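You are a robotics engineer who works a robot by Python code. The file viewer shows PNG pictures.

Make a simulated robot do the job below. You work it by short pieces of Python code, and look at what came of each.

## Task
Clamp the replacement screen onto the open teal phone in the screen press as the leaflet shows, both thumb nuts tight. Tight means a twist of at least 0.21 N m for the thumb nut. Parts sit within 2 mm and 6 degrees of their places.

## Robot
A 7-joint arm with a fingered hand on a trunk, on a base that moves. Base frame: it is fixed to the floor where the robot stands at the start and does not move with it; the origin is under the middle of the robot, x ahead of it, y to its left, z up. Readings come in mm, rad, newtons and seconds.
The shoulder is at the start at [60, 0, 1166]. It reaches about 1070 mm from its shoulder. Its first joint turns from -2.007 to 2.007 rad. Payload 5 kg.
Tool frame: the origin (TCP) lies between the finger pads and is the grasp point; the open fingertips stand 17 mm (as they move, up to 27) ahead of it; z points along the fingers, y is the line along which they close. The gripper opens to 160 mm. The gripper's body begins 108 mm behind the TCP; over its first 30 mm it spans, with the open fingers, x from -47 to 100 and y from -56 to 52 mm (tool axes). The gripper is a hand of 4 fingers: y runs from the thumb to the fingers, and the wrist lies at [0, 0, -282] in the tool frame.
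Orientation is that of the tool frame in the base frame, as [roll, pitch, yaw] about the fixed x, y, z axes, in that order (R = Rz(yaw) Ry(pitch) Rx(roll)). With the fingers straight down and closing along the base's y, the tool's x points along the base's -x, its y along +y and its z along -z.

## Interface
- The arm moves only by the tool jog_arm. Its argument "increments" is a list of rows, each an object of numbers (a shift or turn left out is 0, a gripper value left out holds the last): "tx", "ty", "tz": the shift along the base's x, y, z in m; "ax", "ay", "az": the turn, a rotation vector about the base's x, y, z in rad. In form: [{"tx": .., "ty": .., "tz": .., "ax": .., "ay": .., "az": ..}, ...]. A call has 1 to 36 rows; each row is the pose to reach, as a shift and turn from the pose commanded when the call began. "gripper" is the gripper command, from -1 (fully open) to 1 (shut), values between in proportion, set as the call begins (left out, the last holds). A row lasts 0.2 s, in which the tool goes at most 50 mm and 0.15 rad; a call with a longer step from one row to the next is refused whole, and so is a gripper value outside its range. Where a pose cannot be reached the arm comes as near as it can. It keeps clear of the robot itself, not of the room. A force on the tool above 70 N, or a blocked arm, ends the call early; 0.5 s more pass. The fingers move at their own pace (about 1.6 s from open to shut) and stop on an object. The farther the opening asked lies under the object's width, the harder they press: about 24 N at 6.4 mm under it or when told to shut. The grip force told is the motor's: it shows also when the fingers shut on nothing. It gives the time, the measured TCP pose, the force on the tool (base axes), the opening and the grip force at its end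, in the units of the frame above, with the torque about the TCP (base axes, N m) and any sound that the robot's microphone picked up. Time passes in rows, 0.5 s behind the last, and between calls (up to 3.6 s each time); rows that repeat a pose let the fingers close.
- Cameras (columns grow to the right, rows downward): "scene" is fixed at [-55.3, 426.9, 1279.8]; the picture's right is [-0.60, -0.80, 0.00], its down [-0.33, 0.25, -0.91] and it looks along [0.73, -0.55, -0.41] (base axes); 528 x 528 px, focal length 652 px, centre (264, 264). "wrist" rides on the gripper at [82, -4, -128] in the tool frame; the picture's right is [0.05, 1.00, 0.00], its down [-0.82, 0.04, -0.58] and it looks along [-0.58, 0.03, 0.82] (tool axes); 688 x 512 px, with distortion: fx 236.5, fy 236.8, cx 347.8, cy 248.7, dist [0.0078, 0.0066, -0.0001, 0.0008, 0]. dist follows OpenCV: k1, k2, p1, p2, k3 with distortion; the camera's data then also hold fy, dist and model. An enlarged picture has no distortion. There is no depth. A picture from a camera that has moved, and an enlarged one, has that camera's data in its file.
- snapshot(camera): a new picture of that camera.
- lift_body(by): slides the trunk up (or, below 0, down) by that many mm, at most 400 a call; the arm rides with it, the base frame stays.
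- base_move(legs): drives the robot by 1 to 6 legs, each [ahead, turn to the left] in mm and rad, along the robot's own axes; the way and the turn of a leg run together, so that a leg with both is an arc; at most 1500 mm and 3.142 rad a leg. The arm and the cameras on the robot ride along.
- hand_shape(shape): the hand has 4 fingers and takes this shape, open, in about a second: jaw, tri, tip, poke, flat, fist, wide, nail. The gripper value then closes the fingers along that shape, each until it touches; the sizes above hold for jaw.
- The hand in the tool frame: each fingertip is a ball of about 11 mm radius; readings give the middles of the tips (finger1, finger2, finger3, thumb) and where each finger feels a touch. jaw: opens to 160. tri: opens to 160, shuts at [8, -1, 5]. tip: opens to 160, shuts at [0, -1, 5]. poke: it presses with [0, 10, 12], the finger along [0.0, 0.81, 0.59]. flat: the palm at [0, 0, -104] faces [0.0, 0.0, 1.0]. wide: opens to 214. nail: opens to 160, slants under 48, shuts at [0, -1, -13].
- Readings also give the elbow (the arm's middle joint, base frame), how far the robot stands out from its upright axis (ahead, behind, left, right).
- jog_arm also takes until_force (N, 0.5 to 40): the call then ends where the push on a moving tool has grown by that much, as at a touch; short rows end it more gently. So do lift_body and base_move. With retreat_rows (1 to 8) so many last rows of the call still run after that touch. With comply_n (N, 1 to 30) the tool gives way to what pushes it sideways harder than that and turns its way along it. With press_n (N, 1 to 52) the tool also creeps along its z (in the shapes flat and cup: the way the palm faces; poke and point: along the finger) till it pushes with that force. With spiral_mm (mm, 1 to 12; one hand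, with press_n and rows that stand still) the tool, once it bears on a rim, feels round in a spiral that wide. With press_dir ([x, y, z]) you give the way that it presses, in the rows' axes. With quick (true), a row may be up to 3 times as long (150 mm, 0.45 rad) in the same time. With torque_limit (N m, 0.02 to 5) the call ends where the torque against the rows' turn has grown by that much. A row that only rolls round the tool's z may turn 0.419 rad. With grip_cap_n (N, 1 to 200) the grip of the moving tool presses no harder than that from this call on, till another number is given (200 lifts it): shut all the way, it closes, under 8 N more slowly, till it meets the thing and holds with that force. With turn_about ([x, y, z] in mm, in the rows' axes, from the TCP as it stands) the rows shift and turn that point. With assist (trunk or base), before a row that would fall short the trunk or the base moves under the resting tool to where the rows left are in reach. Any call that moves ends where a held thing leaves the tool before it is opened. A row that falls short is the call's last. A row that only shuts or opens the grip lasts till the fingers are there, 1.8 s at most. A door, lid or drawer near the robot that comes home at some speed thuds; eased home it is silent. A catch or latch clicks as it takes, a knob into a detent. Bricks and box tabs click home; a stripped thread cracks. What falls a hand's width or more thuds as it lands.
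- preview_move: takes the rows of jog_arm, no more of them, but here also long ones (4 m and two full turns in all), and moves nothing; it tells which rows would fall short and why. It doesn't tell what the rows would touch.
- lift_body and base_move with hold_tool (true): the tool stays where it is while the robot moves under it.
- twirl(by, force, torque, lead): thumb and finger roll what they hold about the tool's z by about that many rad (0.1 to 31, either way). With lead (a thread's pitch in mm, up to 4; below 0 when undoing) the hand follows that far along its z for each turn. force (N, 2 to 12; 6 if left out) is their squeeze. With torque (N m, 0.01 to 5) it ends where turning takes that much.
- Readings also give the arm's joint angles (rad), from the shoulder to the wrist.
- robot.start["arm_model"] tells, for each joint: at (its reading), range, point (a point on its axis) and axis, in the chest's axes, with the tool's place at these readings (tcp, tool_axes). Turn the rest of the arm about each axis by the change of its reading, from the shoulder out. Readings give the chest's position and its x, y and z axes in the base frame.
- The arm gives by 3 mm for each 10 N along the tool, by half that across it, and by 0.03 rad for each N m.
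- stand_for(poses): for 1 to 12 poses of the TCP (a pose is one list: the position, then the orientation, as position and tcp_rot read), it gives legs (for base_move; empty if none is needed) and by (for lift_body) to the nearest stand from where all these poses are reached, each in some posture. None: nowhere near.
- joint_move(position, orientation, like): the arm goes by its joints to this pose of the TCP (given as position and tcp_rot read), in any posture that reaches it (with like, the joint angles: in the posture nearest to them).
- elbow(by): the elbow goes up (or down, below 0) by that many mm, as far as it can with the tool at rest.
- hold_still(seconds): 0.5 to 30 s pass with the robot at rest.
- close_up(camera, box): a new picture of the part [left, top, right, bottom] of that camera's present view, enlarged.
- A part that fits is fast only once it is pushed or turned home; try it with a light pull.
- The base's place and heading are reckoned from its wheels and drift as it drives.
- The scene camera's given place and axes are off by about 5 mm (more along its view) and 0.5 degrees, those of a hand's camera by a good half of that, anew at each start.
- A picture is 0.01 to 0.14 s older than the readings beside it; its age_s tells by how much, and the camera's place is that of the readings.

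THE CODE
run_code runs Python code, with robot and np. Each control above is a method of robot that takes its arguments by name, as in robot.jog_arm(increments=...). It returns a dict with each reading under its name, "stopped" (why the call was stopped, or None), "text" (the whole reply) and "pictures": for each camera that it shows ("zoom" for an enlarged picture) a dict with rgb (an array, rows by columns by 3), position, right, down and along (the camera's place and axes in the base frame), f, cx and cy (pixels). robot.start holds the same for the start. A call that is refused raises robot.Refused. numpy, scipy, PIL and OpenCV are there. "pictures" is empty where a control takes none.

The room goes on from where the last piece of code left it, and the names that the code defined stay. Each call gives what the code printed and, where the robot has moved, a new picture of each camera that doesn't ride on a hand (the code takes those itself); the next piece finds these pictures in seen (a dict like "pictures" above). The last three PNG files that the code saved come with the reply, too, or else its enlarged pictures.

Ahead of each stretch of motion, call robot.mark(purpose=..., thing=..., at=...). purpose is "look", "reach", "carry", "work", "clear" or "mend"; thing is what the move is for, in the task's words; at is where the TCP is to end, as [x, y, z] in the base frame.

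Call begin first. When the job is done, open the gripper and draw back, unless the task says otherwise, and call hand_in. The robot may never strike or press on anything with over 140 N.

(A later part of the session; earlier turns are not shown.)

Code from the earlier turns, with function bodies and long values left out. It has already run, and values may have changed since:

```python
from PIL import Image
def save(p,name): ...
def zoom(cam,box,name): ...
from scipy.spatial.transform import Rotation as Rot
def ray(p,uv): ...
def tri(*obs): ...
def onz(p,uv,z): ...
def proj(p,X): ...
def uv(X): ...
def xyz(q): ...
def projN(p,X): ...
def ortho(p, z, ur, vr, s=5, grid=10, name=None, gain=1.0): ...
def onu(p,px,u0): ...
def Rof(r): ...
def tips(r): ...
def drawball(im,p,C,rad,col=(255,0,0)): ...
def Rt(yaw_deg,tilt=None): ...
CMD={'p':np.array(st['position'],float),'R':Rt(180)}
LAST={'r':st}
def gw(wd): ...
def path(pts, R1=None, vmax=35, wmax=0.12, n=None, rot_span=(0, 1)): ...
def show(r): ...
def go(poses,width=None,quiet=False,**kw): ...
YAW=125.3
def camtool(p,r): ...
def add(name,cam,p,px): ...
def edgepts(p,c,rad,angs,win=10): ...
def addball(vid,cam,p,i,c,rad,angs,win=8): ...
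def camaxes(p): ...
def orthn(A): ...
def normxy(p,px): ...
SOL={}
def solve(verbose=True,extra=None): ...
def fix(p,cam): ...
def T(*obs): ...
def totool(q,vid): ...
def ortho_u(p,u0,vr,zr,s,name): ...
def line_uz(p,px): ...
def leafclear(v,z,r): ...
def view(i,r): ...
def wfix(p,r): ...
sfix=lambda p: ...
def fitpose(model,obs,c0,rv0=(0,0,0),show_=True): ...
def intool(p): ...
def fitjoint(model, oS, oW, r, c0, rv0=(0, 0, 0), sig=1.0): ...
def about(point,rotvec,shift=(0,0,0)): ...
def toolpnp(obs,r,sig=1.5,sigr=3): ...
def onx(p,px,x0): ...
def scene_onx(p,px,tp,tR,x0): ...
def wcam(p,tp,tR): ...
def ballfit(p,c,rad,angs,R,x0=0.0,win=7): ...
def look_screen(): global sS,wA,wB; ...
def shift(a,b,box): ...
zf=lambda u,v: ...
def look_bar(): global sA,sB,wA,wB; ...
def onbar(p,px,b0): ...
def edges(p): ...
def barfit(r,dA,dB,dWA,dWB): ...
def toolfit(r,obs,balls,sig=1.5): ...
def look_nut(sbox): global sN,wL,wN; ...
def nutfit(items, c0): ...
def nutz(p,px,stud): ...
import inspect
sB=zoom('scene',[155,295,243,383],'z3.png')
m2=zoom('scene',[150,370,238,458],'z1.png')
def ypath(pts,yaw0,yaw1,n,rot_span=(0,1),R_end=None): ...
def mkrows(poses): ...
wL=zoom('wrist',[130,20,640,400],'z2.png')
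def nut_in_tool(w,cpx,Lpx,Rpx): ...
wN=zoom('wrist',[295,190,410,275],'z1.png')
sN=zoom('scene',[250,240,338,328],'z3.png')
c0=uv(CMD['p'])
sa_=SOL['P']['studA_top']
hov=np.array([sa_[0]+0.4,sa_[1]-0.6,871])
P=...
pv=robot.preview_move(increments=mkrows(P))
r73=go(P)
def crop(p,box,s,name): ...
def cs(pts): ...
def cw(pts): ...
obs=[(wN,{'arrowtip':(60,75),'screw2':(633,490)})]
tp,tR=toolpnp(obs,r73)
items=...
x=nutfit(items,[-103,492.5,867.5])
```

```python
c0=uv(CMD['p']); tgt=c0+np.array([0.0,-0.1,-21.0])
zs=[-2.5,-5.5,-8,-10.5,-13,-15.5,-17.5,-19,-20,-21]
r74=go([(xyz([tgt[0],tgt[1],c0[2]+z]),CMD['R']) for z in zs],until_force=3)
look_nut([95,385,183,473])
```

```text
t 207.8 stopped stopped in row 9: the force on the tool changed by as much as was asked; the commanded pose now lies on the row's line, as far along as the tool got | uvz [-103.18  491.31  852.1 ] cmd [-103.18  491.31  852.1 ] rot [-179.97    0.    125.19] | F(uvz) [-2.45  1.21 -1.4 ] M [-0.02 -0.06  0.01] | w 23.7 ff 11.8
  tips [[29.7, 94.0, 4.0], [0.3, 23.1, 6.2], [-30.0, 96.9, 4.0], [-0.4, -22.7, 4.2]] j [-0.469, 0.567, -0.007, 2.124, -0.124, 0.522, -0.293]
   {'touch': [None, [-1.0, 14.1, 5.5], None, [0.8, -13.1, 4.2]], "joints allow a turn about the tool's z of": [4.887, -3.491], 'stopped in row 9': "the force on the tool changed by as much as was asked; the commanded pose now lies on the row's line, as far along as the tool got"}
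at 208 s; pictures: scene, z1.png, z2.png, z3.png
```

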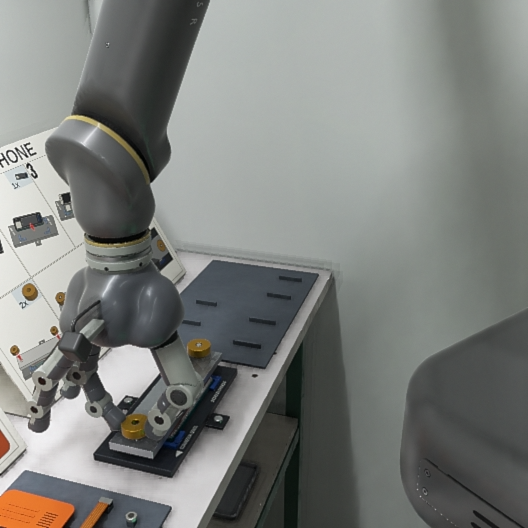

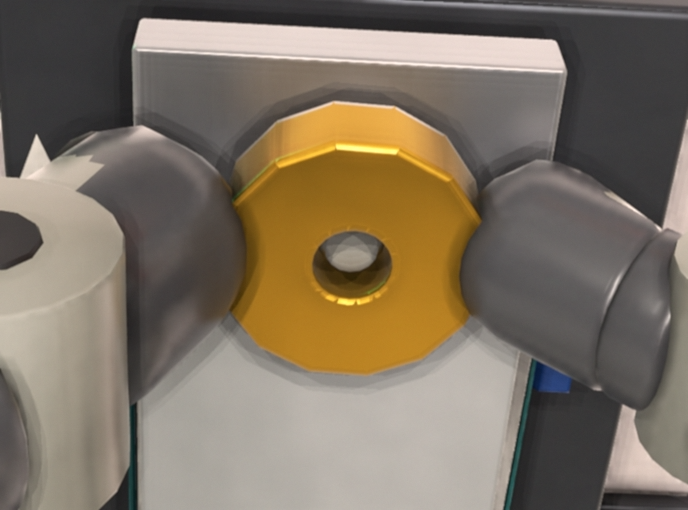

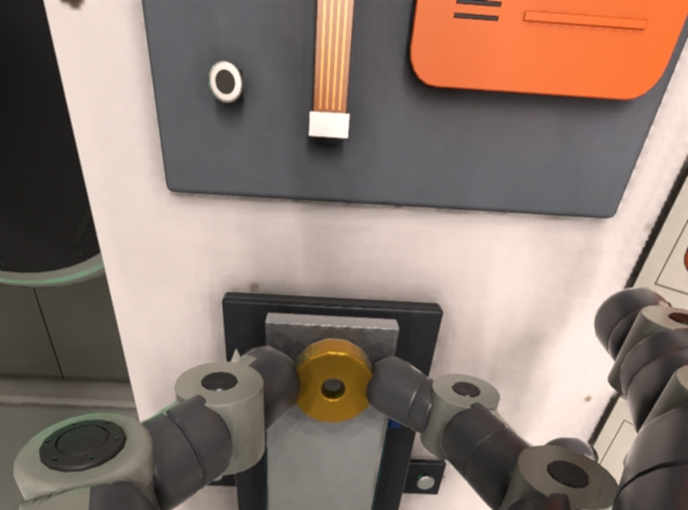

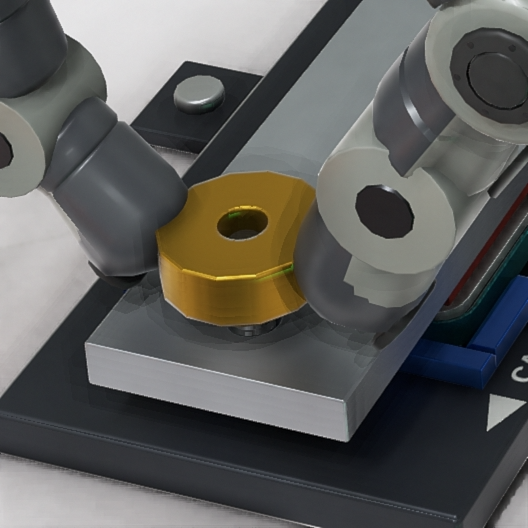

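```python
print(nutz(sN,(242,223),'studA_top'))
robot.mark(purpose='work',thing='second thumb nut',at=[float(x) for x in xyz([sa_[0],sa_[1],850])])
r75=robot.twirl(by=22,force=8,torque=0.1,lead=0.7)
CMD['p']=np.array(r75['position'],float); CMD['R']=Rof(r75)
print(r75['text'])
show(r75)
look_nut([95,385,183,473])
```

```text
[-103.58  492.69  848.87]
time_s: 271.5
position: [462.7, 201.1, 847.6]
tcp_rot: [-3.136, -0.002, -2.367]
force: [0.1, 0.2, 0.7]
mean force: [-0.25, -0.27, 0.89]
moment: [-0.05, 0.01, 0.03]
gripper_width: 33.0
finger_force: 0.1
shape: tip
fingertips: [[29.8, 92.9, 3.8], [-0.1, 25.5, 6.0], [-30.0, 95.1, 3.9], [0.5, -28.9, 3.7]]
touch: [-, -, -, [-4.2, -32.5, 18.0]]
joint angles: [-1.461, 1.208, -1.262, 2.117, 1.019, 1.328, 3.007]
elbow: [138.0, 359.7, 1290.5]
trunk travel left (down, up): [-775.0, 215.0]
robot x, y, heading: [4.4, 6.1, 0.001]
stands out: [531.0, 302.0, 445.0, 345.0]
chest position: [0.8, 1.0, 1165.6]
chest axes: [[1.0, 0.0, 0.0], [0.0, 1.0, -0.0002], [0.0, 0.0002, 1.0]]
fingers rolled: 20.246
strokes: 7
t 271.5 stopped None | uvz [-103.25  493.83  847.6 ] cmd [-103.25  493.83  847.6 ] rot [-179.68   -0.11 -135.62] | F(uvz) [0.11 0.2  0.7 ] M [ 0.04 -0.04  0.03] | w 33.0 ff 0.1
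  tips [[29.8, 92.9, 3.8], [-0.1, 25.5, 6.0], [-30.0, 95.1, 3.9], [0.5, -28.9, 3.7]] j [-1.461, 1.208, -1.262, 2.117, 1.019, 1.328, 3.007]
   {'mean force': [-0.25, -0.27, 0.89], 'touch': [None, None, None, [-4.2, -32.5, 18.0]], 'fingers rolled': 20.246, 'strokes': 7}
at 272 s; pictures: scene, z1.png, z2.png, z3.png
```

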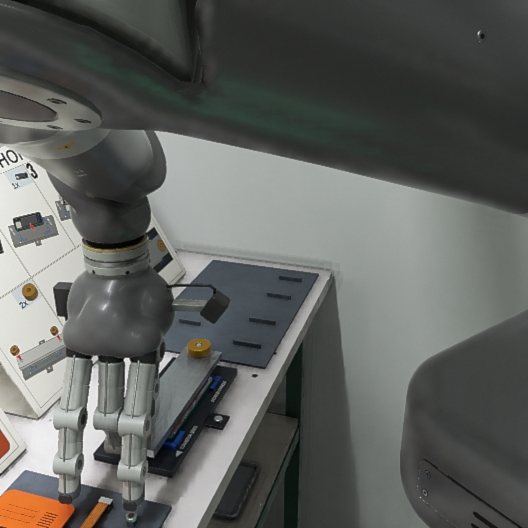

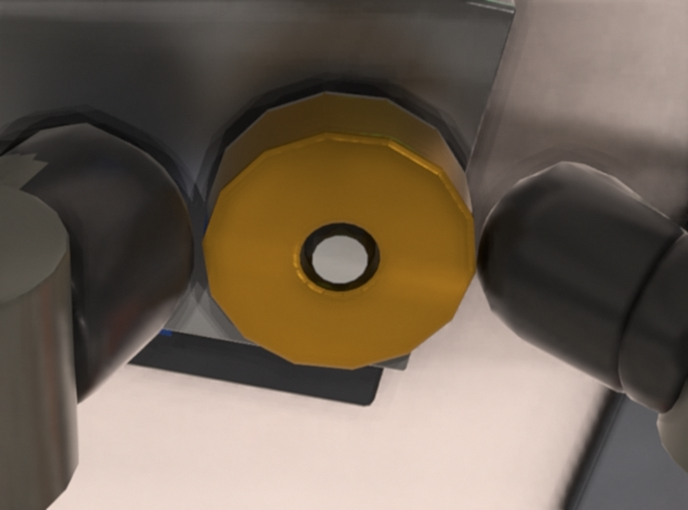

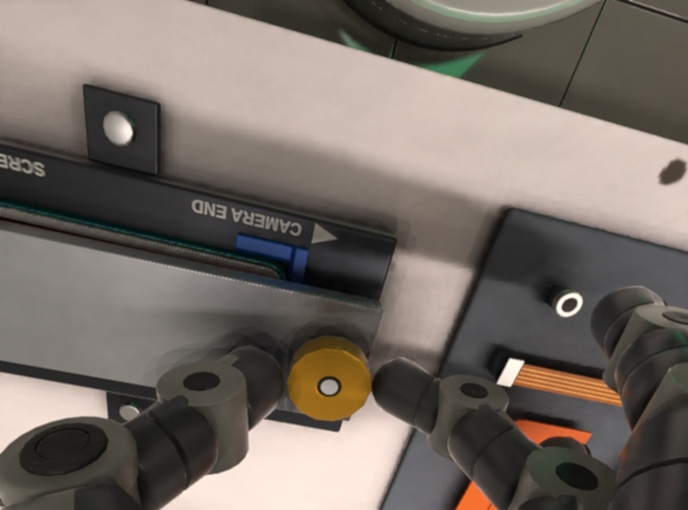

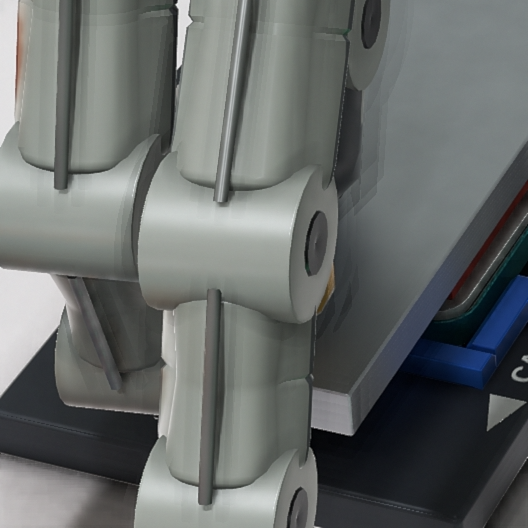

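```python
m4=zoom('scene',[150,370,238,458],'z1.png')
Image.fromarray(np.hstack([m2['rgb'],m4['rgb']])).save('z1.png')
sB_=zoom('scene',[155,295,243,383],'z2.png')
Image.fromarray(np.hstack([sB['rgb'],sB_['rgb']])).save('z2.png')
nut_in_tool(wN,(339.5,258.5),(204,243),(476,263))
w3=zoom('wrist',[335,218,370,248],'z3.png')
```

```text
nut top in tool [-0.43 -0.57  4.6 ] mid [ 0.09 -0.48  4.9 ]
 at z=4: [-0.07 -0.6   4.  ]
at 272 s; pictures: z1.png, z2.png, z3.png
```

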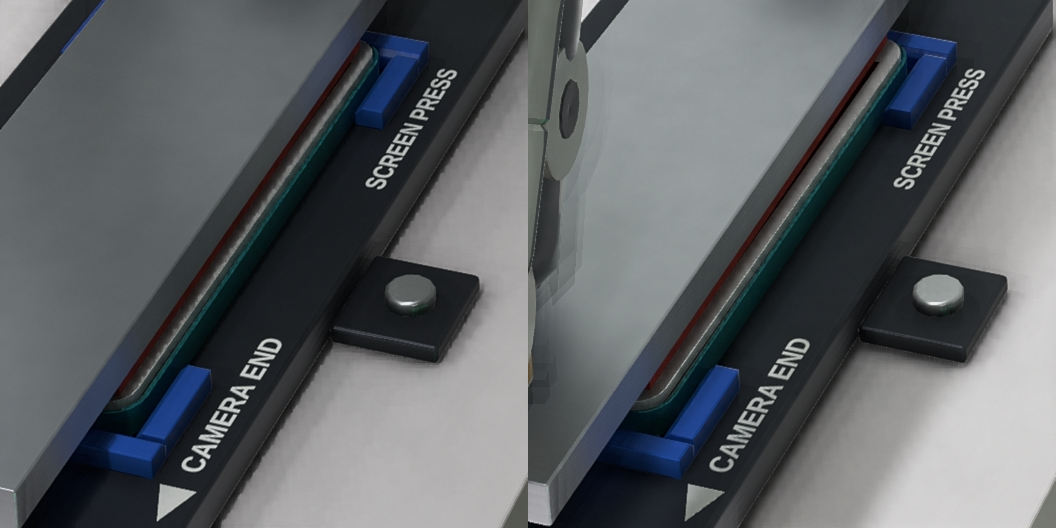

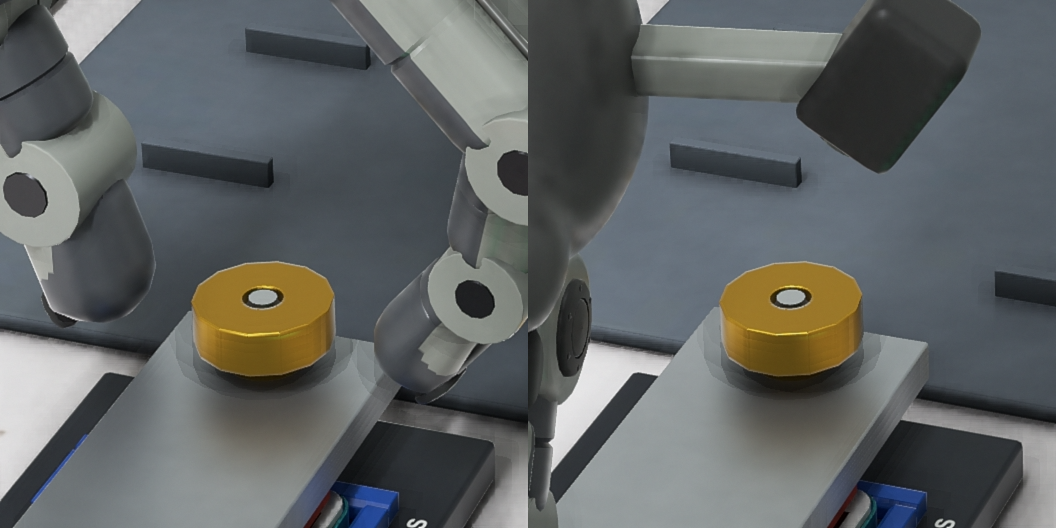

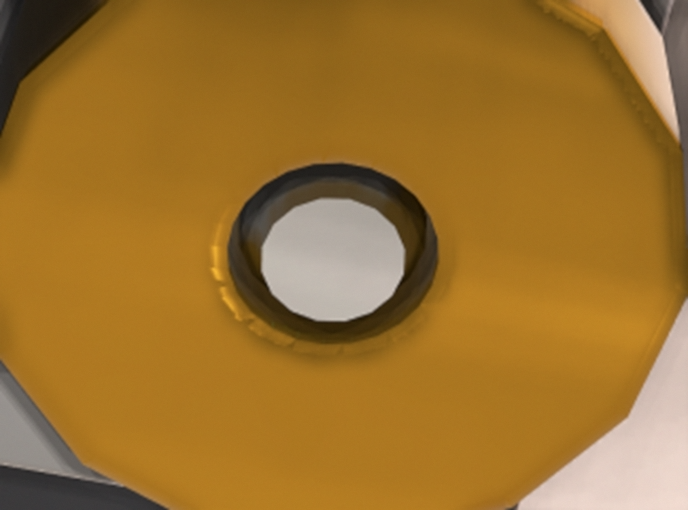

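```python
def prof(total,vmax,acc=2):
    # cumulative angles, ramping up and down
    n=int(np.ceil(abs(total)/vmax))+acc
    w=np.array([min(1,(i+1)/(acc+1),(n-i)/(acc+1)) for i in range(n)]);w=w/w.sum()*abs(total)
    assert w.max()<=vmax+1e-6,w.max()
    return np.sign(total)*np.cumsum(w)
def yaw_of(r): return np.degrees(r['tcp_rot'][2])
def raw(rows,**kw):
    r=robot.jog_arm(increments=rows,**kw);CMD['p']=np.array(r['position'],float);CMD['R']=Rof(r);LAST['r']=r;show(r);return r
tot=np.radians(YAW-yaw_of(r75))
A=prof(tot-0.1,0.40,1)
rows=[dict(tz=0.002,az=0.0),dict(tz=0.002,az=0.1)]+[dict(tz=0.002,az=float(0.1+a)) for a in A]+[dict(tz=0.0005,az=float(tot))]
print(len(rows),robot.preview_move(increments=rows)['text'])
robot.mark(purpose='work',thing='second thumb nut',at=[float(x) for x in xyz([sa_[0],sa_[1],850])])
r76=raw(rows,gripper=gw(42))
look_nut([95,385,183,473])
```

```text
16 every row is in reach
fingertips at the last pose, as now bent (base frame): [[522.0, 280.0, 845.0], [483.0, 215.0, 843.0], [557.0, 231.0, 844.0], [439.0, 184.0, 845.0]]
t 275.1 stopped None | uvz [-102.29  494.39  849.5 ] cmd [-102.29  494.39  849.5 ] rot [179.91  -0.17 125.36] | F(uvz) [-0.37  0.35  0.1 ] M [-0.02 -0.02  0.01] | w 43.1 ff 0.0
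  tips [[30.1, 124.7, -14.8], [0.5, 31.1, 5.9], [-30.2, 125.4, -14.3], [0.0, -34.2, 4.0]] j [-0.745, 0.604, -0.323, 2.117, 0.267, 0.555, -0.649]
   {"joints allow a turn about the tool's z of": [4.887, -3.491]}
at 275 s; pictures: scene, z1.png, z2.png, z3.png
```

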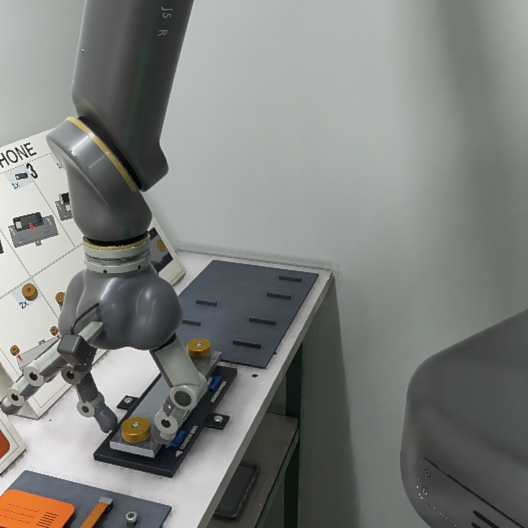

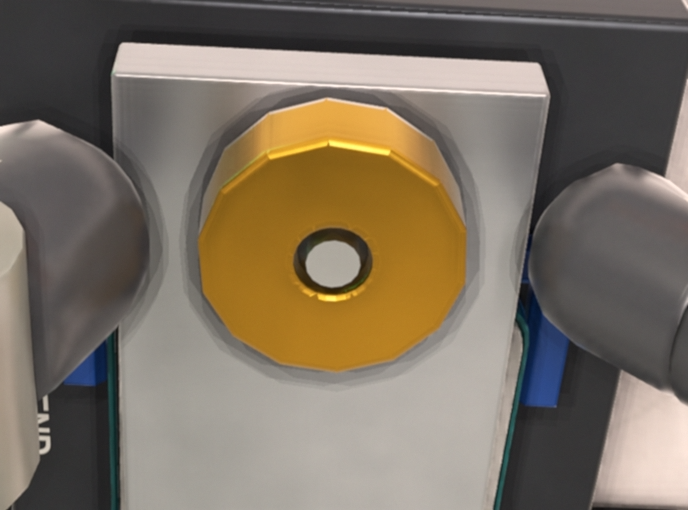

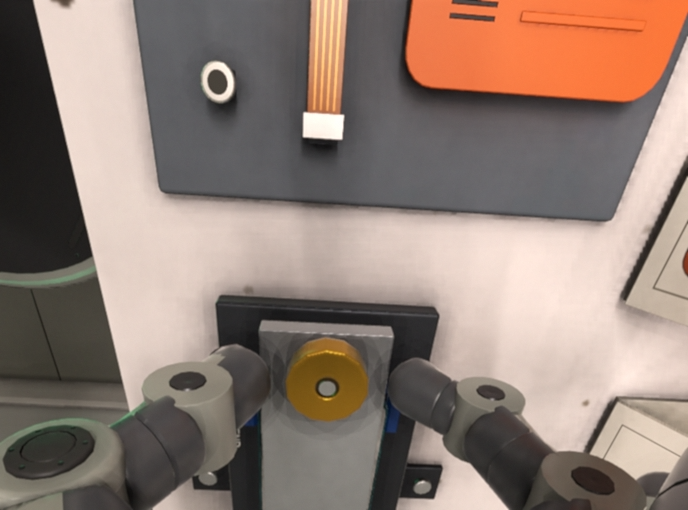

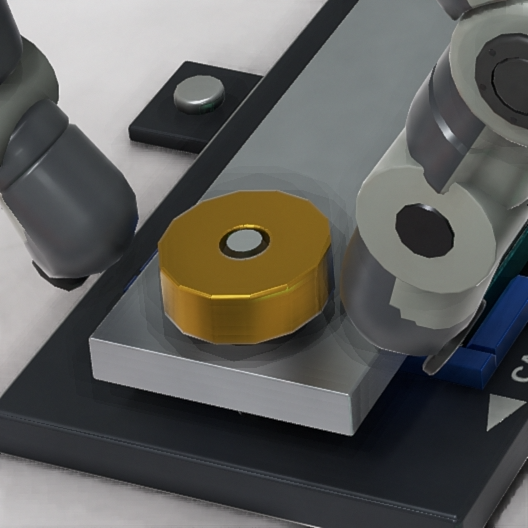

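```python
print(nutz(sN,(245,242),'studA_top'))
obs=[(wL,{'screw1':(207,478),'screw2':(423,487)})]
tp,tR=toolfit(r76,obs,[]) if False else toolpnp(obs,r76)
for z in (4,5,6): print(z,onz(intool(wN),(333,262),z).round(2))
print('stud top in tool',((xyz(SOL['P']['studA_top'])-tp)@tR).round(2))
q=intool(wN)
for z in (4,5,6,7):
    pts=[(329,141),(391,149),(441,183),(466,232),(465,287),(436,334),(388,363),(332,372),(276,358),(231,326),(203,281),(199,228),(222,181),(268,151)]
    X=np.array([onz(q,p,z+0.3) for p in pts]);cc=X.mean(0);print(z,cc.round(2),np.linalg.norm(X-cc,axis=1).mean().round(2))
```

```text
[-103.68  492.52  844.79]
tool [-103.09  494.    849.06] d [-0.8  -0.38 -0.44] [-0.    0.01 -0.25] rms 0.29
4 [-0.56 -1.28  4.  ]
5 [-1.17 -1.23  5.  ]
6 [-1.78 -1.18  6.  ]
stud top in tool [-0.63 -1.54  3.89]
4 [-0.41 -1.39  4.3 ] 14.88
5 [-1.02 -1.34  5.3 ] 14.99
6 [-1.63 -1.29  6.3 ] 15.1
7 [-2.24 -1.25  7.3 ] 15.21
at 275 s; pictures: none, as the robot has not moved
```

```python
d=xyz([-0.5,-1.2,0.7])/1000
r77=raw([dict(tx=float(d[0]),ty=float(d[1]),tz=float(d[2]))]*3,gripper=gw(15),grip_cap_n=10)
A=prof(-np.pi,0.2,2)
r78=raw([dict(az=float(a)) for a in A],torque_limit=0.1)
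print(r78['text'])
look_nut([95,385,183,473])
```

```text
t 276.2 stopped None | uvz [-102.99  493.65  849.8 ] cmd [-102.99  493.65  849.8 ] rot [179.97  -0.23 125.25] | F(uvz) [0.83 0.22 0.1 ] M [0.04 0.   0.  ] | w 27.1 ff 10.3
  tips [[29.4, 115.8, -8.1], [-0.4, 22.3, 6.3], [-29.7, 116.4, -8.2], [-0.3, -26.0, 4.0]] j [-0.745, 0.602, -0.325, 2.119, 0.267, 0.557, -0.648]
   {'mean force': [-0.09, 0.08, 0.3], 'touch': [None, [-1.8, 14.0, 6.2], None, [2.1, -14.7, 5.0]], "joints allow a turn about the tool's z of": [4.887, -3.316]}
t 280.2 stopped None | uvz [-104.57  492.41  849.9 ] cmd [-104.57  492.41  849.9 ] rot [179.97  -0.46 -55.  ] | F(uvz) [ 0.37 -1.21  0.1 ] M [ 0.03 -0.02  0.02] | w 26.1 ff 10.0
  tips [[30.1, 93.9, 5.3], [-0.4, 22.3, 6.3], [-30.3, 94.1, 4.9], [0.0, -25.1, 2.7]] j [-1.339, 0.951, -1.056, 2.122, 0.916, 1.009, 1.792]
   {'touch': [None, [-1.0, 14.1, 6.1], None, [1.9, -15.1, 5.5]], "joints allow a turn about the tool's z of": [1.571, -6.283]}
time_s: 280.2
position: [462.3, 199.2, 849.9]
tcp_rot: [3.141, -0.008, -0.96]
force: [-1.2, -0.4, 0.1]
moment: [-0.03, 0.01, 0.02]
gripper_width: 26.1
finger_force: 10.0
shape: tip
fingertips: [[30.1, 93.9, 5.3], [-0.4, 22.3, 6.3], [-30.3, 94.1, 4.9], [0.0, -25.1, 2.7]]
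touch: [-, [-1.0, 14.1, 6.1], -, [1.9, -15.1, 5.5]]
joint angles: [-1.339, 0.951, -1.056, 2.122, 0.916, 1.009, 1.792]
elbow: [170.9, 311.1, 1373.1]
joints allow a turn about the tool's z of: [1.571, -6.283]
trunk travel left (down, up): [-775.0, 215.0]
robot x, y, heading: [4.4, 6.1, 0.001]
stands out: [536.0, 302.0, 396.0, 345.0]
chest position: [0.9, 0.9, 1165.4]
chest axes: [[1.0, 0.0001, -0.0001], [-0.0001, 1.0, -0.0001], [0.0001, 0.0001, 1.0]]
at 280 s; pictures: scene, z1.png, z2.png, z3.png
```

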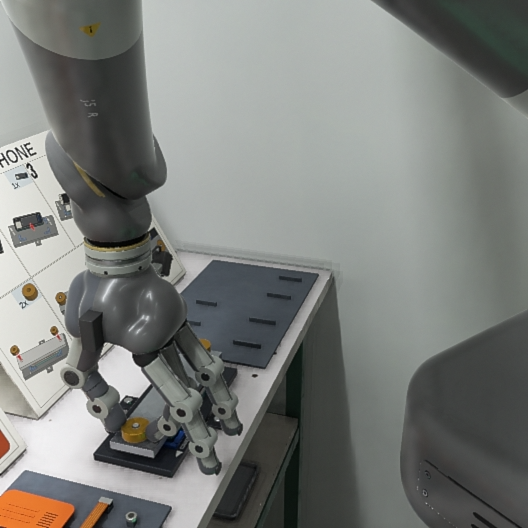

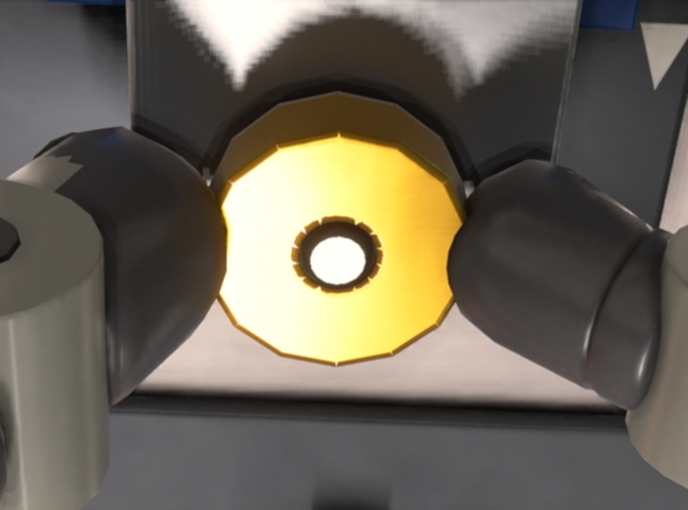

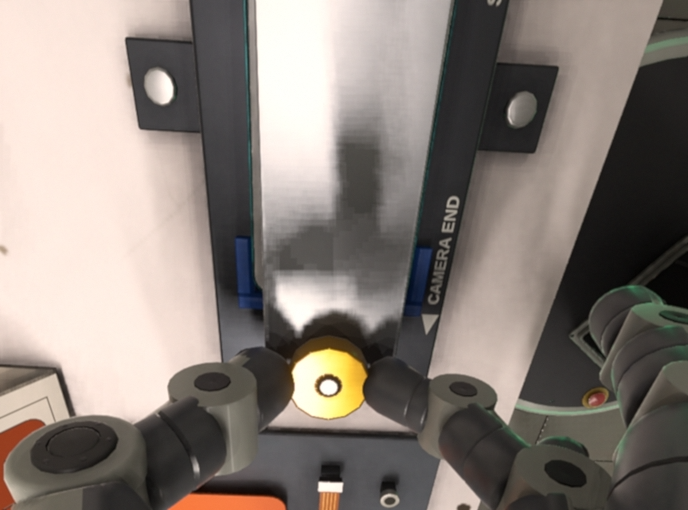

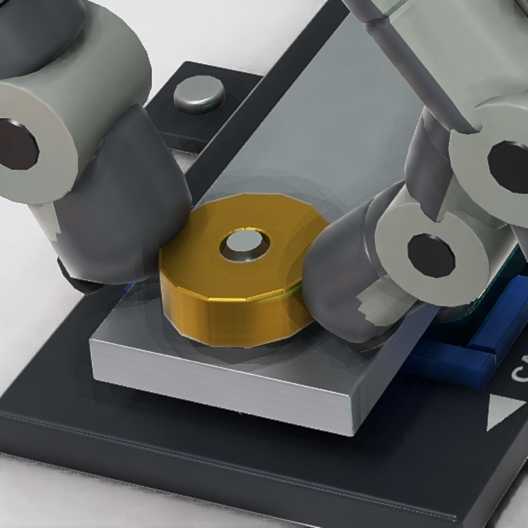

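```python
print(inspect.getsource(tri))
q76=wcam(wN,tp,tR)
for s_,w_ in [((350,393),(114,74)),((89,338),(548,94)),((352,435),(120,43)),((93,378),(541,63))]:
    out=tri([(sfix(sN),s_),(q76,w_)]) ; X=out[0] if isinstance(out,tuple) else out
    print(uv(X), out[1] if isinstance(out,tuple) else '')
print('nut top',nutz(sN,(245.3,245),'studA_top'))
crop(sN,(140,180,350,370),5,'z1.png')
g=zoom('wrist',[335,195,370,222],'z2.png')
```

```text
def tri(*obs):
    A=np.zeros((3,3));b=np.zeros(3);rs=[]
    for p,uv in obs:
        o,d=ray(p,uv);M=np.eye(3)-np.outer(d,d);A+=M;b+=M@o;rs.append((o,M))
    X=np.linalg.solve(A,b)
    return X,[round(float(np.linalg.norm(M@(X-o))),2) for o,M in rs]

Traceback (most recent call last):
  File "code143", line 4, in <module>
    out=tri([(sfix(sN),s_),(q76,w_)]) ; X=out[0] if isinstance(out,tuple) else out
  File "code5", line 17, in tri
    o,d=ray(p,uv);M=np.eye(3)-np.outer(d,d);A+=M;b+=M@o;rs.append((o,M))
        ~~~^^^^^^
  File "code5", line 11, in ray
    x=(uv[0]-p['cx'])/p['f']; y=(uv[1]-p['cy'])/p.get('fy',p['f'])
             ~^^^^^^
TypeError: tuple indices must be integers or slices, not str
at 280 s; pictures: none, as the robot has not moved
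```

```python
for s_,w_ in [((350,393),(114,74)),((89,338),(548,94)),((352,435),(120,43)),((93,378),(541,63))]:
    X,e=tri((sfix(sN),s_),(q76,w_)); print(uv(X),e)
print('nut top',nutz(sN,(245.3,245),'studA_top'))
crop(sN,(140,180,350,370),5,'z1.png')
tp2,tR2=toolpnp([(wL,{'screw1':(521,110),'screw2':(160,87),'arrowtip':(429,335)})],r78)
q78=wcam(wN,tp2,tR2)
for z in (828,829,830,831):
    print(z,'end edge from now',uv(onz(q78,(330,401),z)),'from r76',uv(onz(q76,(330,84),z)),'sides',uv(onz(q78,(129,60),z))[1],uv(onz(q78,(573,60),z))[1])
```

```text
[-90.39 467.21 828.91] [0.2, 0.2]
[-89.66 516.51 829.03] [0.12, 0.12]
[-90.07 467.09 820.37] [0.06, 0.06]
[-89.83 516.86 820.06] [0.05, 0.05]
nut top [-103.68  492.52  844.14]
tool [-104.08  492.14  849.37] d [ 0.48 -0.27 -0.53] [ 0.4  -0.57 -1.92] rms 0.74
828 end edge from now [-71.76 491.8  828.  ] from r76 [-90.43 491.7  828.  ] sides 517.1369131015805 467.11965210958476
829 end edge from now [-72.5  491.85 829.  ] from r76 [-89.98 491.67 829.  ] sides 517.0184726453871 467.33473332764504
830 end edge from now [-73.24 491.9  830.  ] from r76 [-89.52 491.63 830.  ] sides 516.9000321891936 467.5498145457054
831 end edge from now [-73.99 491.95 831.  ] from r76 [-89.07 491.59 831.  ] sides 516.781591733 467.76489576376565
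at 280 s; pictures: z1.png
```

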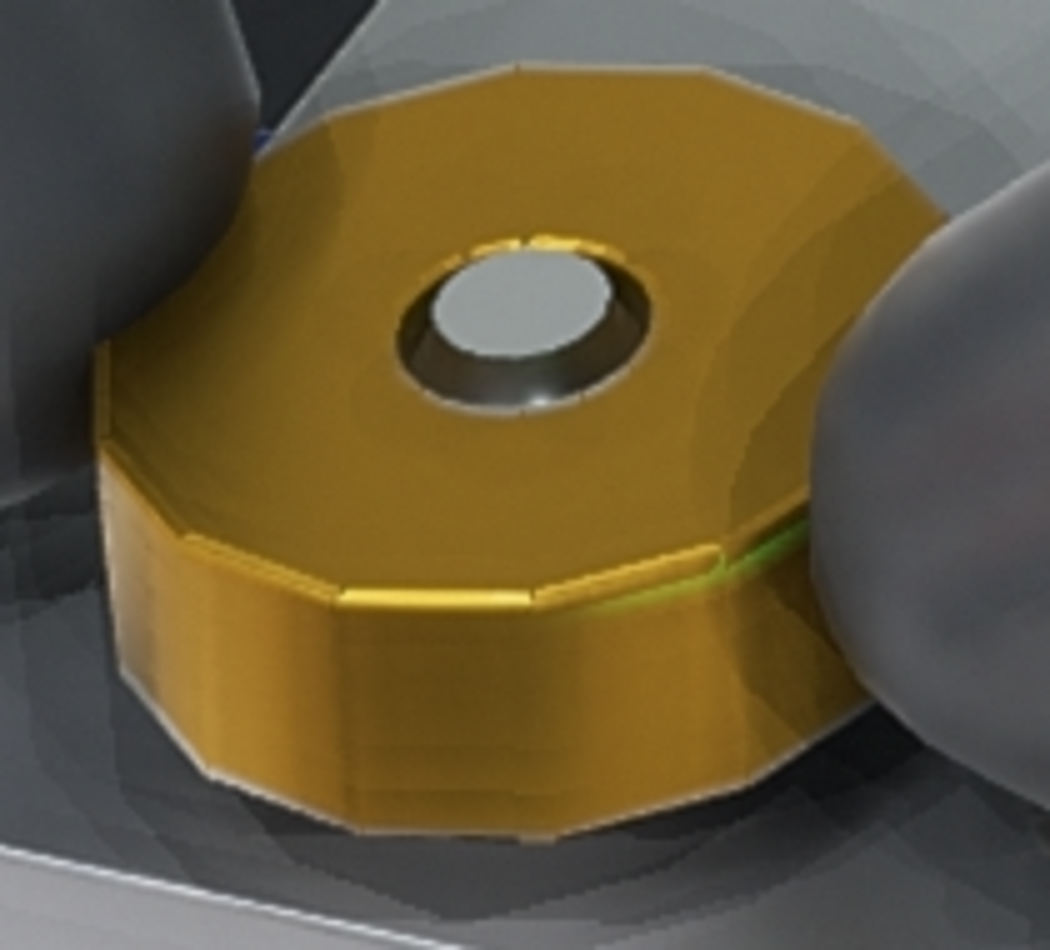

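```python
A=prof(-1.1,0.17,1)
r79=raw([dict(az=float(a),tz=float(a)*0.0002) for a in A],torque_limit=0.1)
look_nut([95,385,183,473])
```

```text
t 282.1 stopped None | uvz [-103.5   491.94  849.  ] cmd [-103.5   491.94  849.  ] rot [-179.62   -0.23 -118.2 ] | F(uvz) [ 1.35 -1.74  2.2 ] M [0.05 0.02 0.04] | w 26.1 ff 9.9
  tips [[30.1, 93.9, 5.3], [-0.4, 22.3, 6.3], [-30.3, 94.1, 4.9], [0.0, -25.1, 2.7]] j [-1.443, 1.159, -1.227, 2.119, 1.009, 1.264, 2.735]
   {'touch': [None, [-2.4, 14.6, 5.7], None, [1.9, -14.8, 3.5]], "joints allow a turn about the tool's z of": [0.524, -6.283]}
at 282 s; pictures: scene, z1.png, z2.png, z3.png
```

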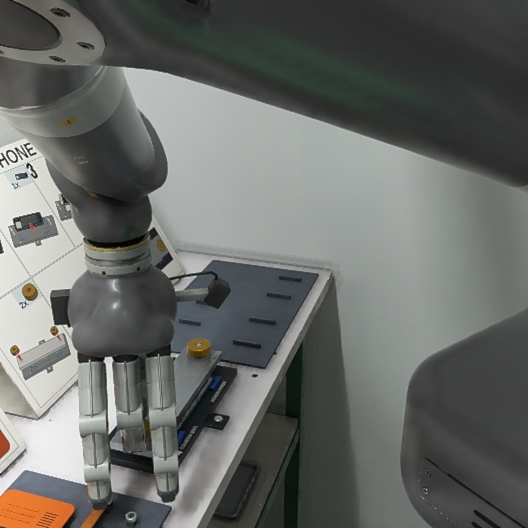

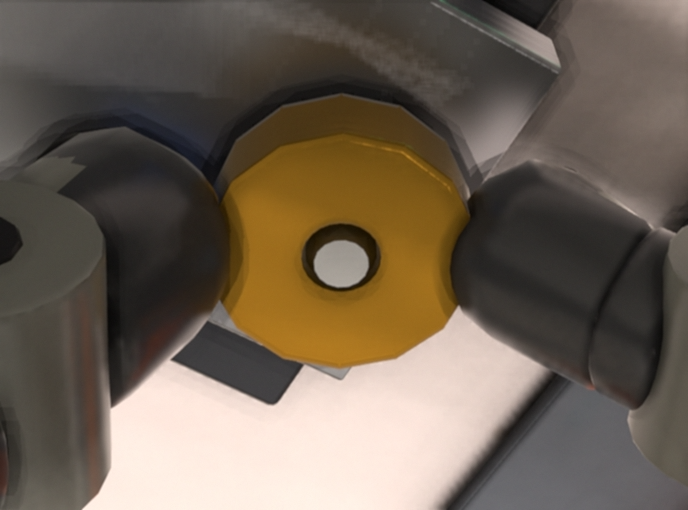

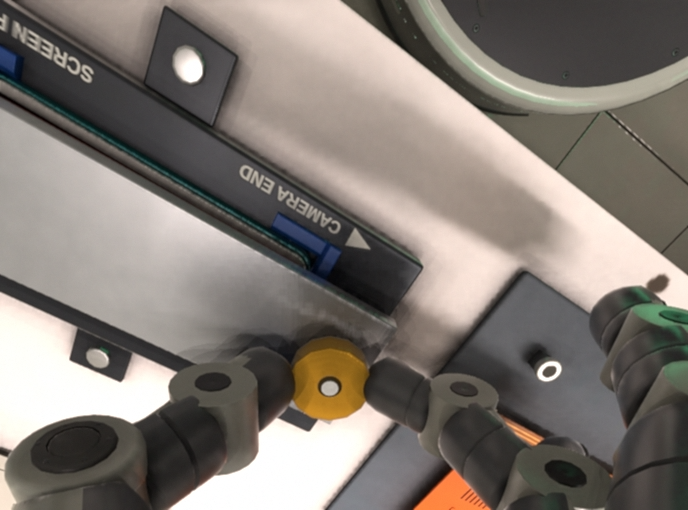

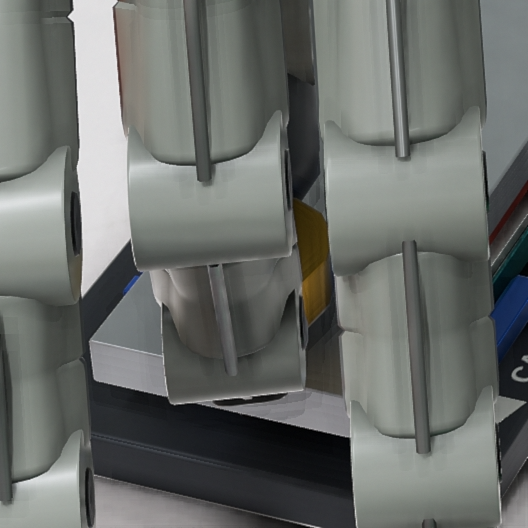

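```python
tot=np.radians(YAW-yaw_of(r79))
A=prof(tot-0.1,0.40,1)
rows=[dict(tz=0.0003,az=0.0),dict(tz=0.001,az=0.0),dict(tz=0.001,az=0.1)]+[dict(tz=0.001,az=float(0.1+a)) for a in A]+[dict(tz=-0.0003,az=float(tot))]
r80=raw(rows,gripper=gw(42))
look_nut([95,385,183,473])
sB3=zoom('scene',[155,295,243,383],'z2.png')
Image.fromarray(np.hstack([sB_['rgb'],sB3['rgb']])).save('z2.png')
```

```text
t 286.6 stopped None | uvz [-104.75  490.93  849.9 ] cmd [-104.75  490.93  849.9 ] rot [-179.79   -0.4   125.88] | F(uvz) [-0.15  0.38 -0.1 ] M [-0.02 -0.03  0.02] | w 41.2 ff 0.1
  tips [[30.6, 122.2, -12.3], [-0.3, 31.6, 6.8], [-29.7, 125.6, -14.9], [0.4, -34.1, 3.4]] j [-0.733, 0.604, -0.314, 2.117, 0.258, 0.557, -0.654]
   {"joints allow a turn about the tool's z of": [4.887, -3.316]}
at 287 s; pictures: scene, z1.png, z3.png, z2.png
```

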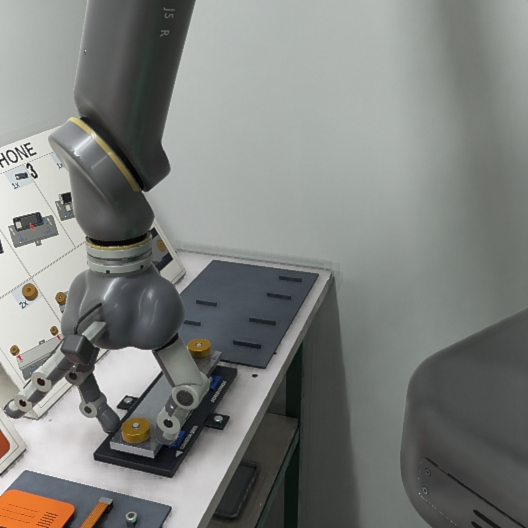

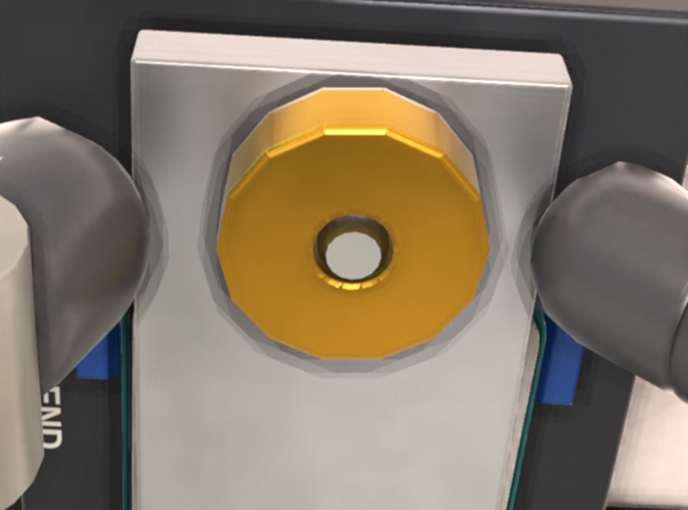

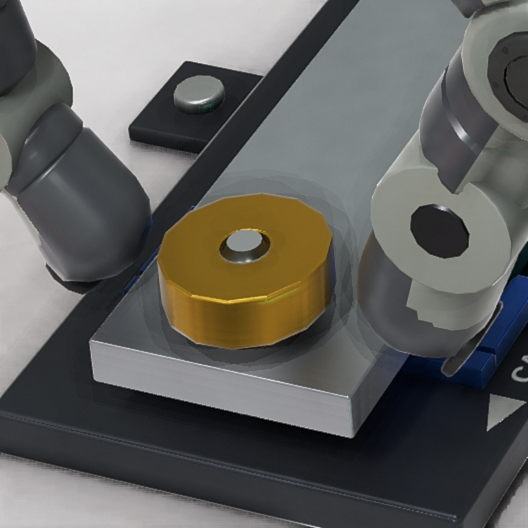

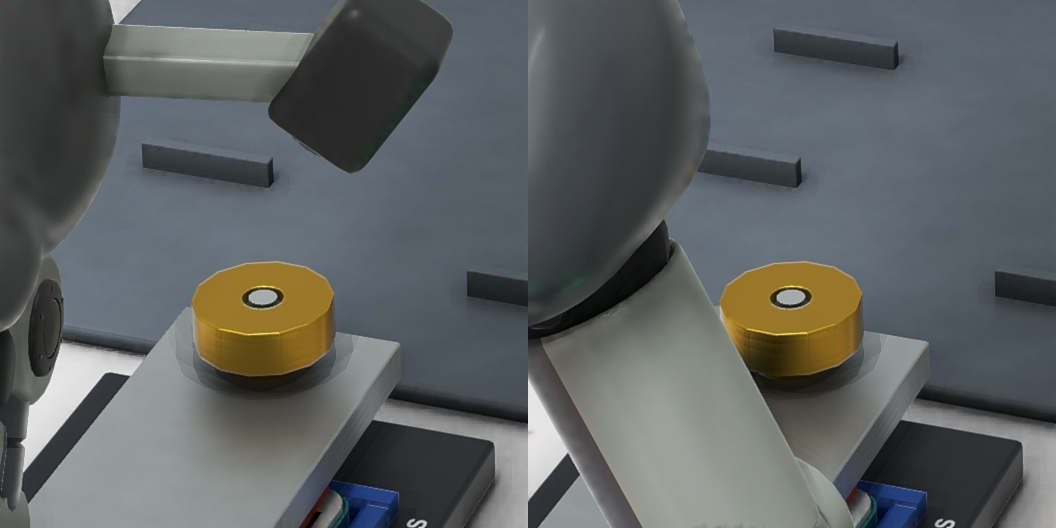

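```python
print(nutz(sN,(245.3,246),'studA_top'))
q=intool(wN)
pts=[(326,128),(387,128),(443,151),(480,194),(489,247),(472,298),(430,339),(376,359),(320,357),(268,335),(231,293),(217,241),(228,190),(267,149)]
for z in (5,6):
    X=np.array([onz(q,p,z+0.3) for p in pts]);cc=X.mean(0);print(z,cc.round(2),np.linalg.norm(X-cc,axis=1).mean().round(2))
d=xyz([0.3,1.0,-0.8])/1000
r81=raw([dict(tx=float(d[0]),ty=float(d[1]),tz=float(d[2]))]*3,gripper=gw(15),grip_cap_n=12)
A=prof(-3.0,0.12,1)
r82=raw([dict(az=float(a),tz=float(a)*0.0001) for a in A],torque_limit=0.12)
print(r82['text'])
look_nut([95,385,183,473])
```

```text
[-103.67  492.54  843.93]
5 [0.71 0.78 5.3 ] 14.99
6 [0.12 0.84 6.3 ] 15.1
t 287.7 stopped None | uvz [-103.41  493.72  847.5 ] cmd [-103.41  493.72  847.5 ] rot [-179.79   -0.29  125.65] | F(uvz) [-0.54 -1.49  0.8 ] M [-0.03  0.   -0.06] | w 25.9 ff 11.9
  tips [[30.5, 111.7, -3.6], [-0.1, 20.8, 5.2], [-30.4, 114.8, -5.7], [0.2, -25.8, 4.0]] j [-0.733, 0.609, -0.312, 2.112, 0.262, 0.557, -0.651]
   {'mean force': [0.14, -0.23, 0.22], 'touch': [None, [1.4, 12.5, 4.9], None, [-0.6, -15.1, 4.1]], "joints allow a turn about the tool's z of": [4.887, -3.316]}
t 291.6 stopped stopped in row 11: the torque grew by the amount asked; the commanded pose is now the measured one | uvz [-103.26  493.33  847.6 ] cmd [-103.26  493.33  847.6 ] rot [-179.85   -0.29   61.08] | F(uvz) [ 0.5  -0.01 -0.7 ] M [-0.04 -0.    0.1 ] | w 25.5 ff 12.5
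  tips [[29.7, 102.7, 2.1], [-0.1, 20.8, 5.2], [-30.2, 94.5, 4.2], [-0.4, -24.2, 4.6]] j [-0.976, 0.674, -0.593, 2.121, 0.567, 0.644, 0.176]
   {'touch': [None, [0.7, 13.3, 4.8], None, [-0.2, -13.7, 3.8]], "joints allow a turn about the tool's z of": [3.665, -4.538], 'stopped in row 11': 'the torque grew by the amount asked; the commanded pose is now the measured one'}
time_s: 291.6
position: [462.3, 200.8, 847.6]
tcp_rot: [-3.139, -0.005, 1.066]
force: [-0.3, 0.4, -0.7]
moment: [0.02, -0.03, 0.1]
gripper_width: 25.5
finger_force: 12.5
shape: tip
fingertips: [[29.7, 102.7, 2.1], [-0.1, 20.8, 5.2], [-30.2, 94.5, 4.2], [-0.4, -24.2, 4.6]]
touch: [-, [0.7, 13.3, 4.8], -, [-0.2, -13.7, 3.8]]
joint angles: [-0.976, 0.674, -0.593, 2.121, 0.567, 0.644, 0.176]
elbow: [229.0, 211.0, 1448.6]
joints allow a turn about the tool's z of: [3.665, -4.538]
trunk travel left (down, up): [-775.0, 215.0]
robot x, y, heading: [4.4, 6.1, 0.001]
stands out: [585.0, 302.0, 345.0, 345.0]
chest position: [0.1, -0.2, 1166.4]
chest axes: [[1.0, 0.0, 0.0], [0.0, 1.0, -0.0002], [0.0, 0.0002, 1.0]]
stopped in row 11: the torque grew by the amount asked; the commanded pose is now the measured one
at 292 s; pictures: scene, z1.png, z2.png, z3.png
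```

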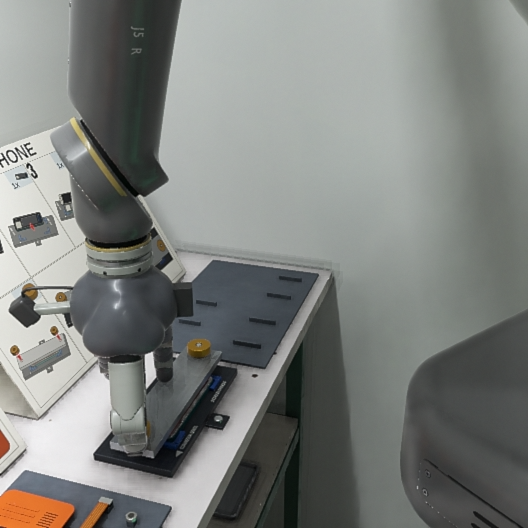

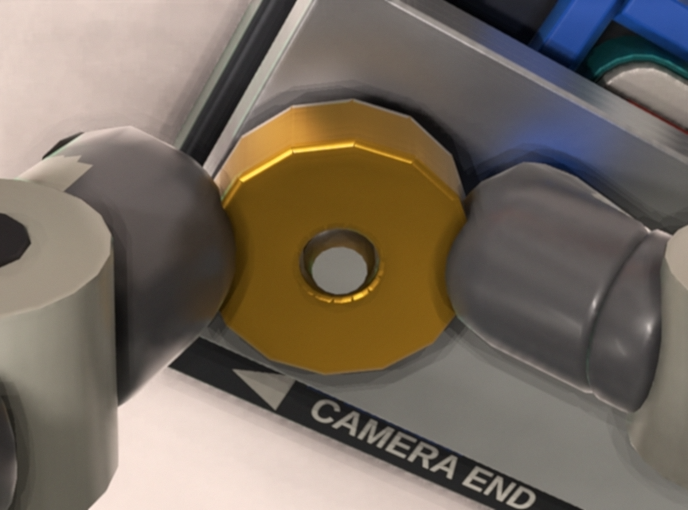

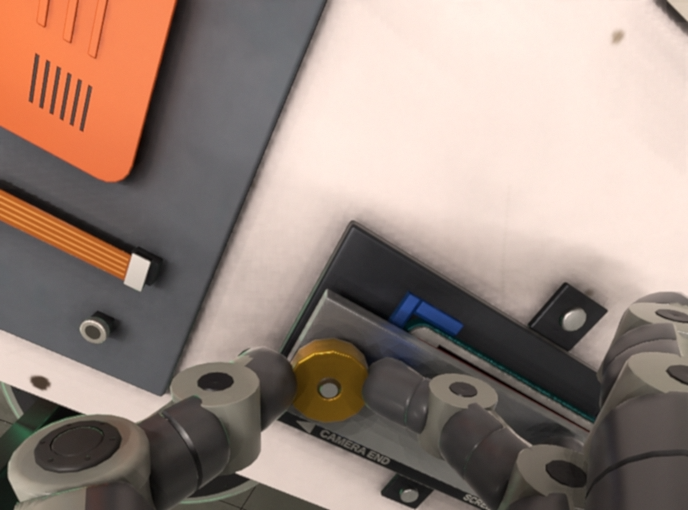

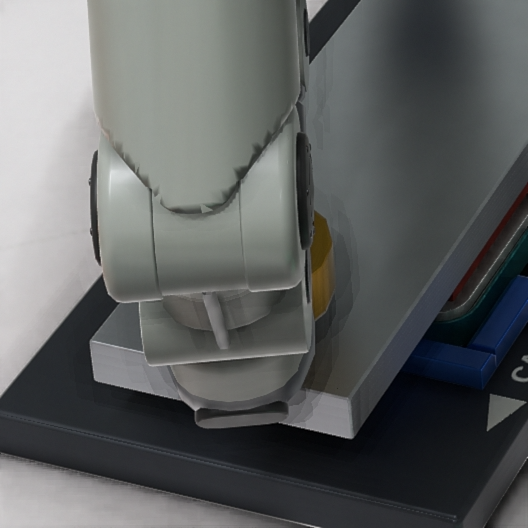

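```python
CMD['p']=xyz([-103.3,493.2,847.9])
sb_=SOL['P']['studB_top']
yB=150
tgt=np.array([sb_[0],sb_[1],850.2])
c0=uv(CMD['p'])
P=[(CMD['p'].copy(),CMD['R'])]+path([xyz([c0[0],c0[1],905]),xyz([c0[0]-10,c0[1],880]),xyz([tgt[0]+10,tgt[1],880]),xyz([tgt[0],tgt[1],905]),xyz(tgt)],R1=Rt(yB),n=19,rot_span=(0.08,0.92))
for p,R in P: print(uv(p).round(1),round(np.degrees(Rot.from_matrix(R).as_euler('xyz')[2])),end=' | ')
print(robot.preview_move(increments=mkrows(P))['text'])
```

```text
[-103.3  493.2  847.9] 61 | [-103.3  493.2  849.5] 61 | [-103.4  493.2  854.3] 61 | [-103.9  493.2  862.4] 63 | [-107.1  493.2  873.1] 67 | [-118.4  493.2  881.4] 72 | [-133.4  493.1  884.3] 80 | [-148.6  493.1  885.3] 87 | [-163.9  493.   885.7] 94 | [-179.2  492.9  885.8] 102 | [-194.4  492.9  885.9] 109 | [-209.7  492.8  885.8] 117 | [-225.   492.8  885.6] 124 | [-240.3  492.7  884.8] 132 | [-255.3  492.7  882.5] 139 | [-267.4  492.6  875.2] 144 | [-271.1  492.6  864.6] 148 | [-271.7  492.6  856.6] 150 | [-271.8  492.6  851.8] 150 | [-271.8  492.6  850.2] 150 | every row is in reach
fingertips at the last pose, as now bent (base frame): [[585.0, 167.0, 848.0], [570.0, 81.0, 845.0], [633.0, 130.0, 846.0], [547.0, 42.0, 846.0]]
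at 292 s; pictures: scene
```

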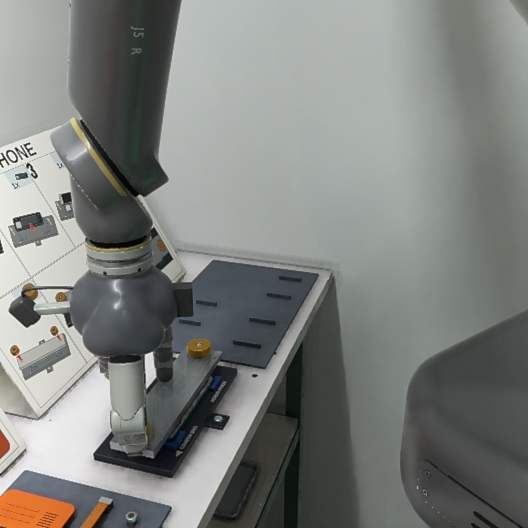

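```python
robot.mark(purpose='reach',thing='first thumb nut',at=[float(x) for x in xyz(tgt)])
r83=go(P,width=44)
look_nut([155,295,243,383])
sA4=zoom('scene',[95,385,183,473],'z2.png')
```

```text
t 296.8 stopped None | uvz [-272.56  492.93  850.4 ] cmd [-271.8   492.63  850.2 ] rot [179.74  -0.17 149.6 ] | F(uvz) [-0.53  0.23  0.4 ] M [ 0.02 -0.02  0.02] | w 43.4 ff 0.0
  tips [[30.1, 121.7, -12.4], [-0.5, 33.3, 6.8], [-29.9, 125.0, -15.3], [-0.3, -34.0, 3.9]] j [-0.307, 0.67, -0.225, 1.943, 0.11, 0.648, -1.312]
   {"joints allow a turn about the tool's z of": [5.585, -2.443]}
at 297 s; pictures: scene, z1.png, z3.png, z2.png
```

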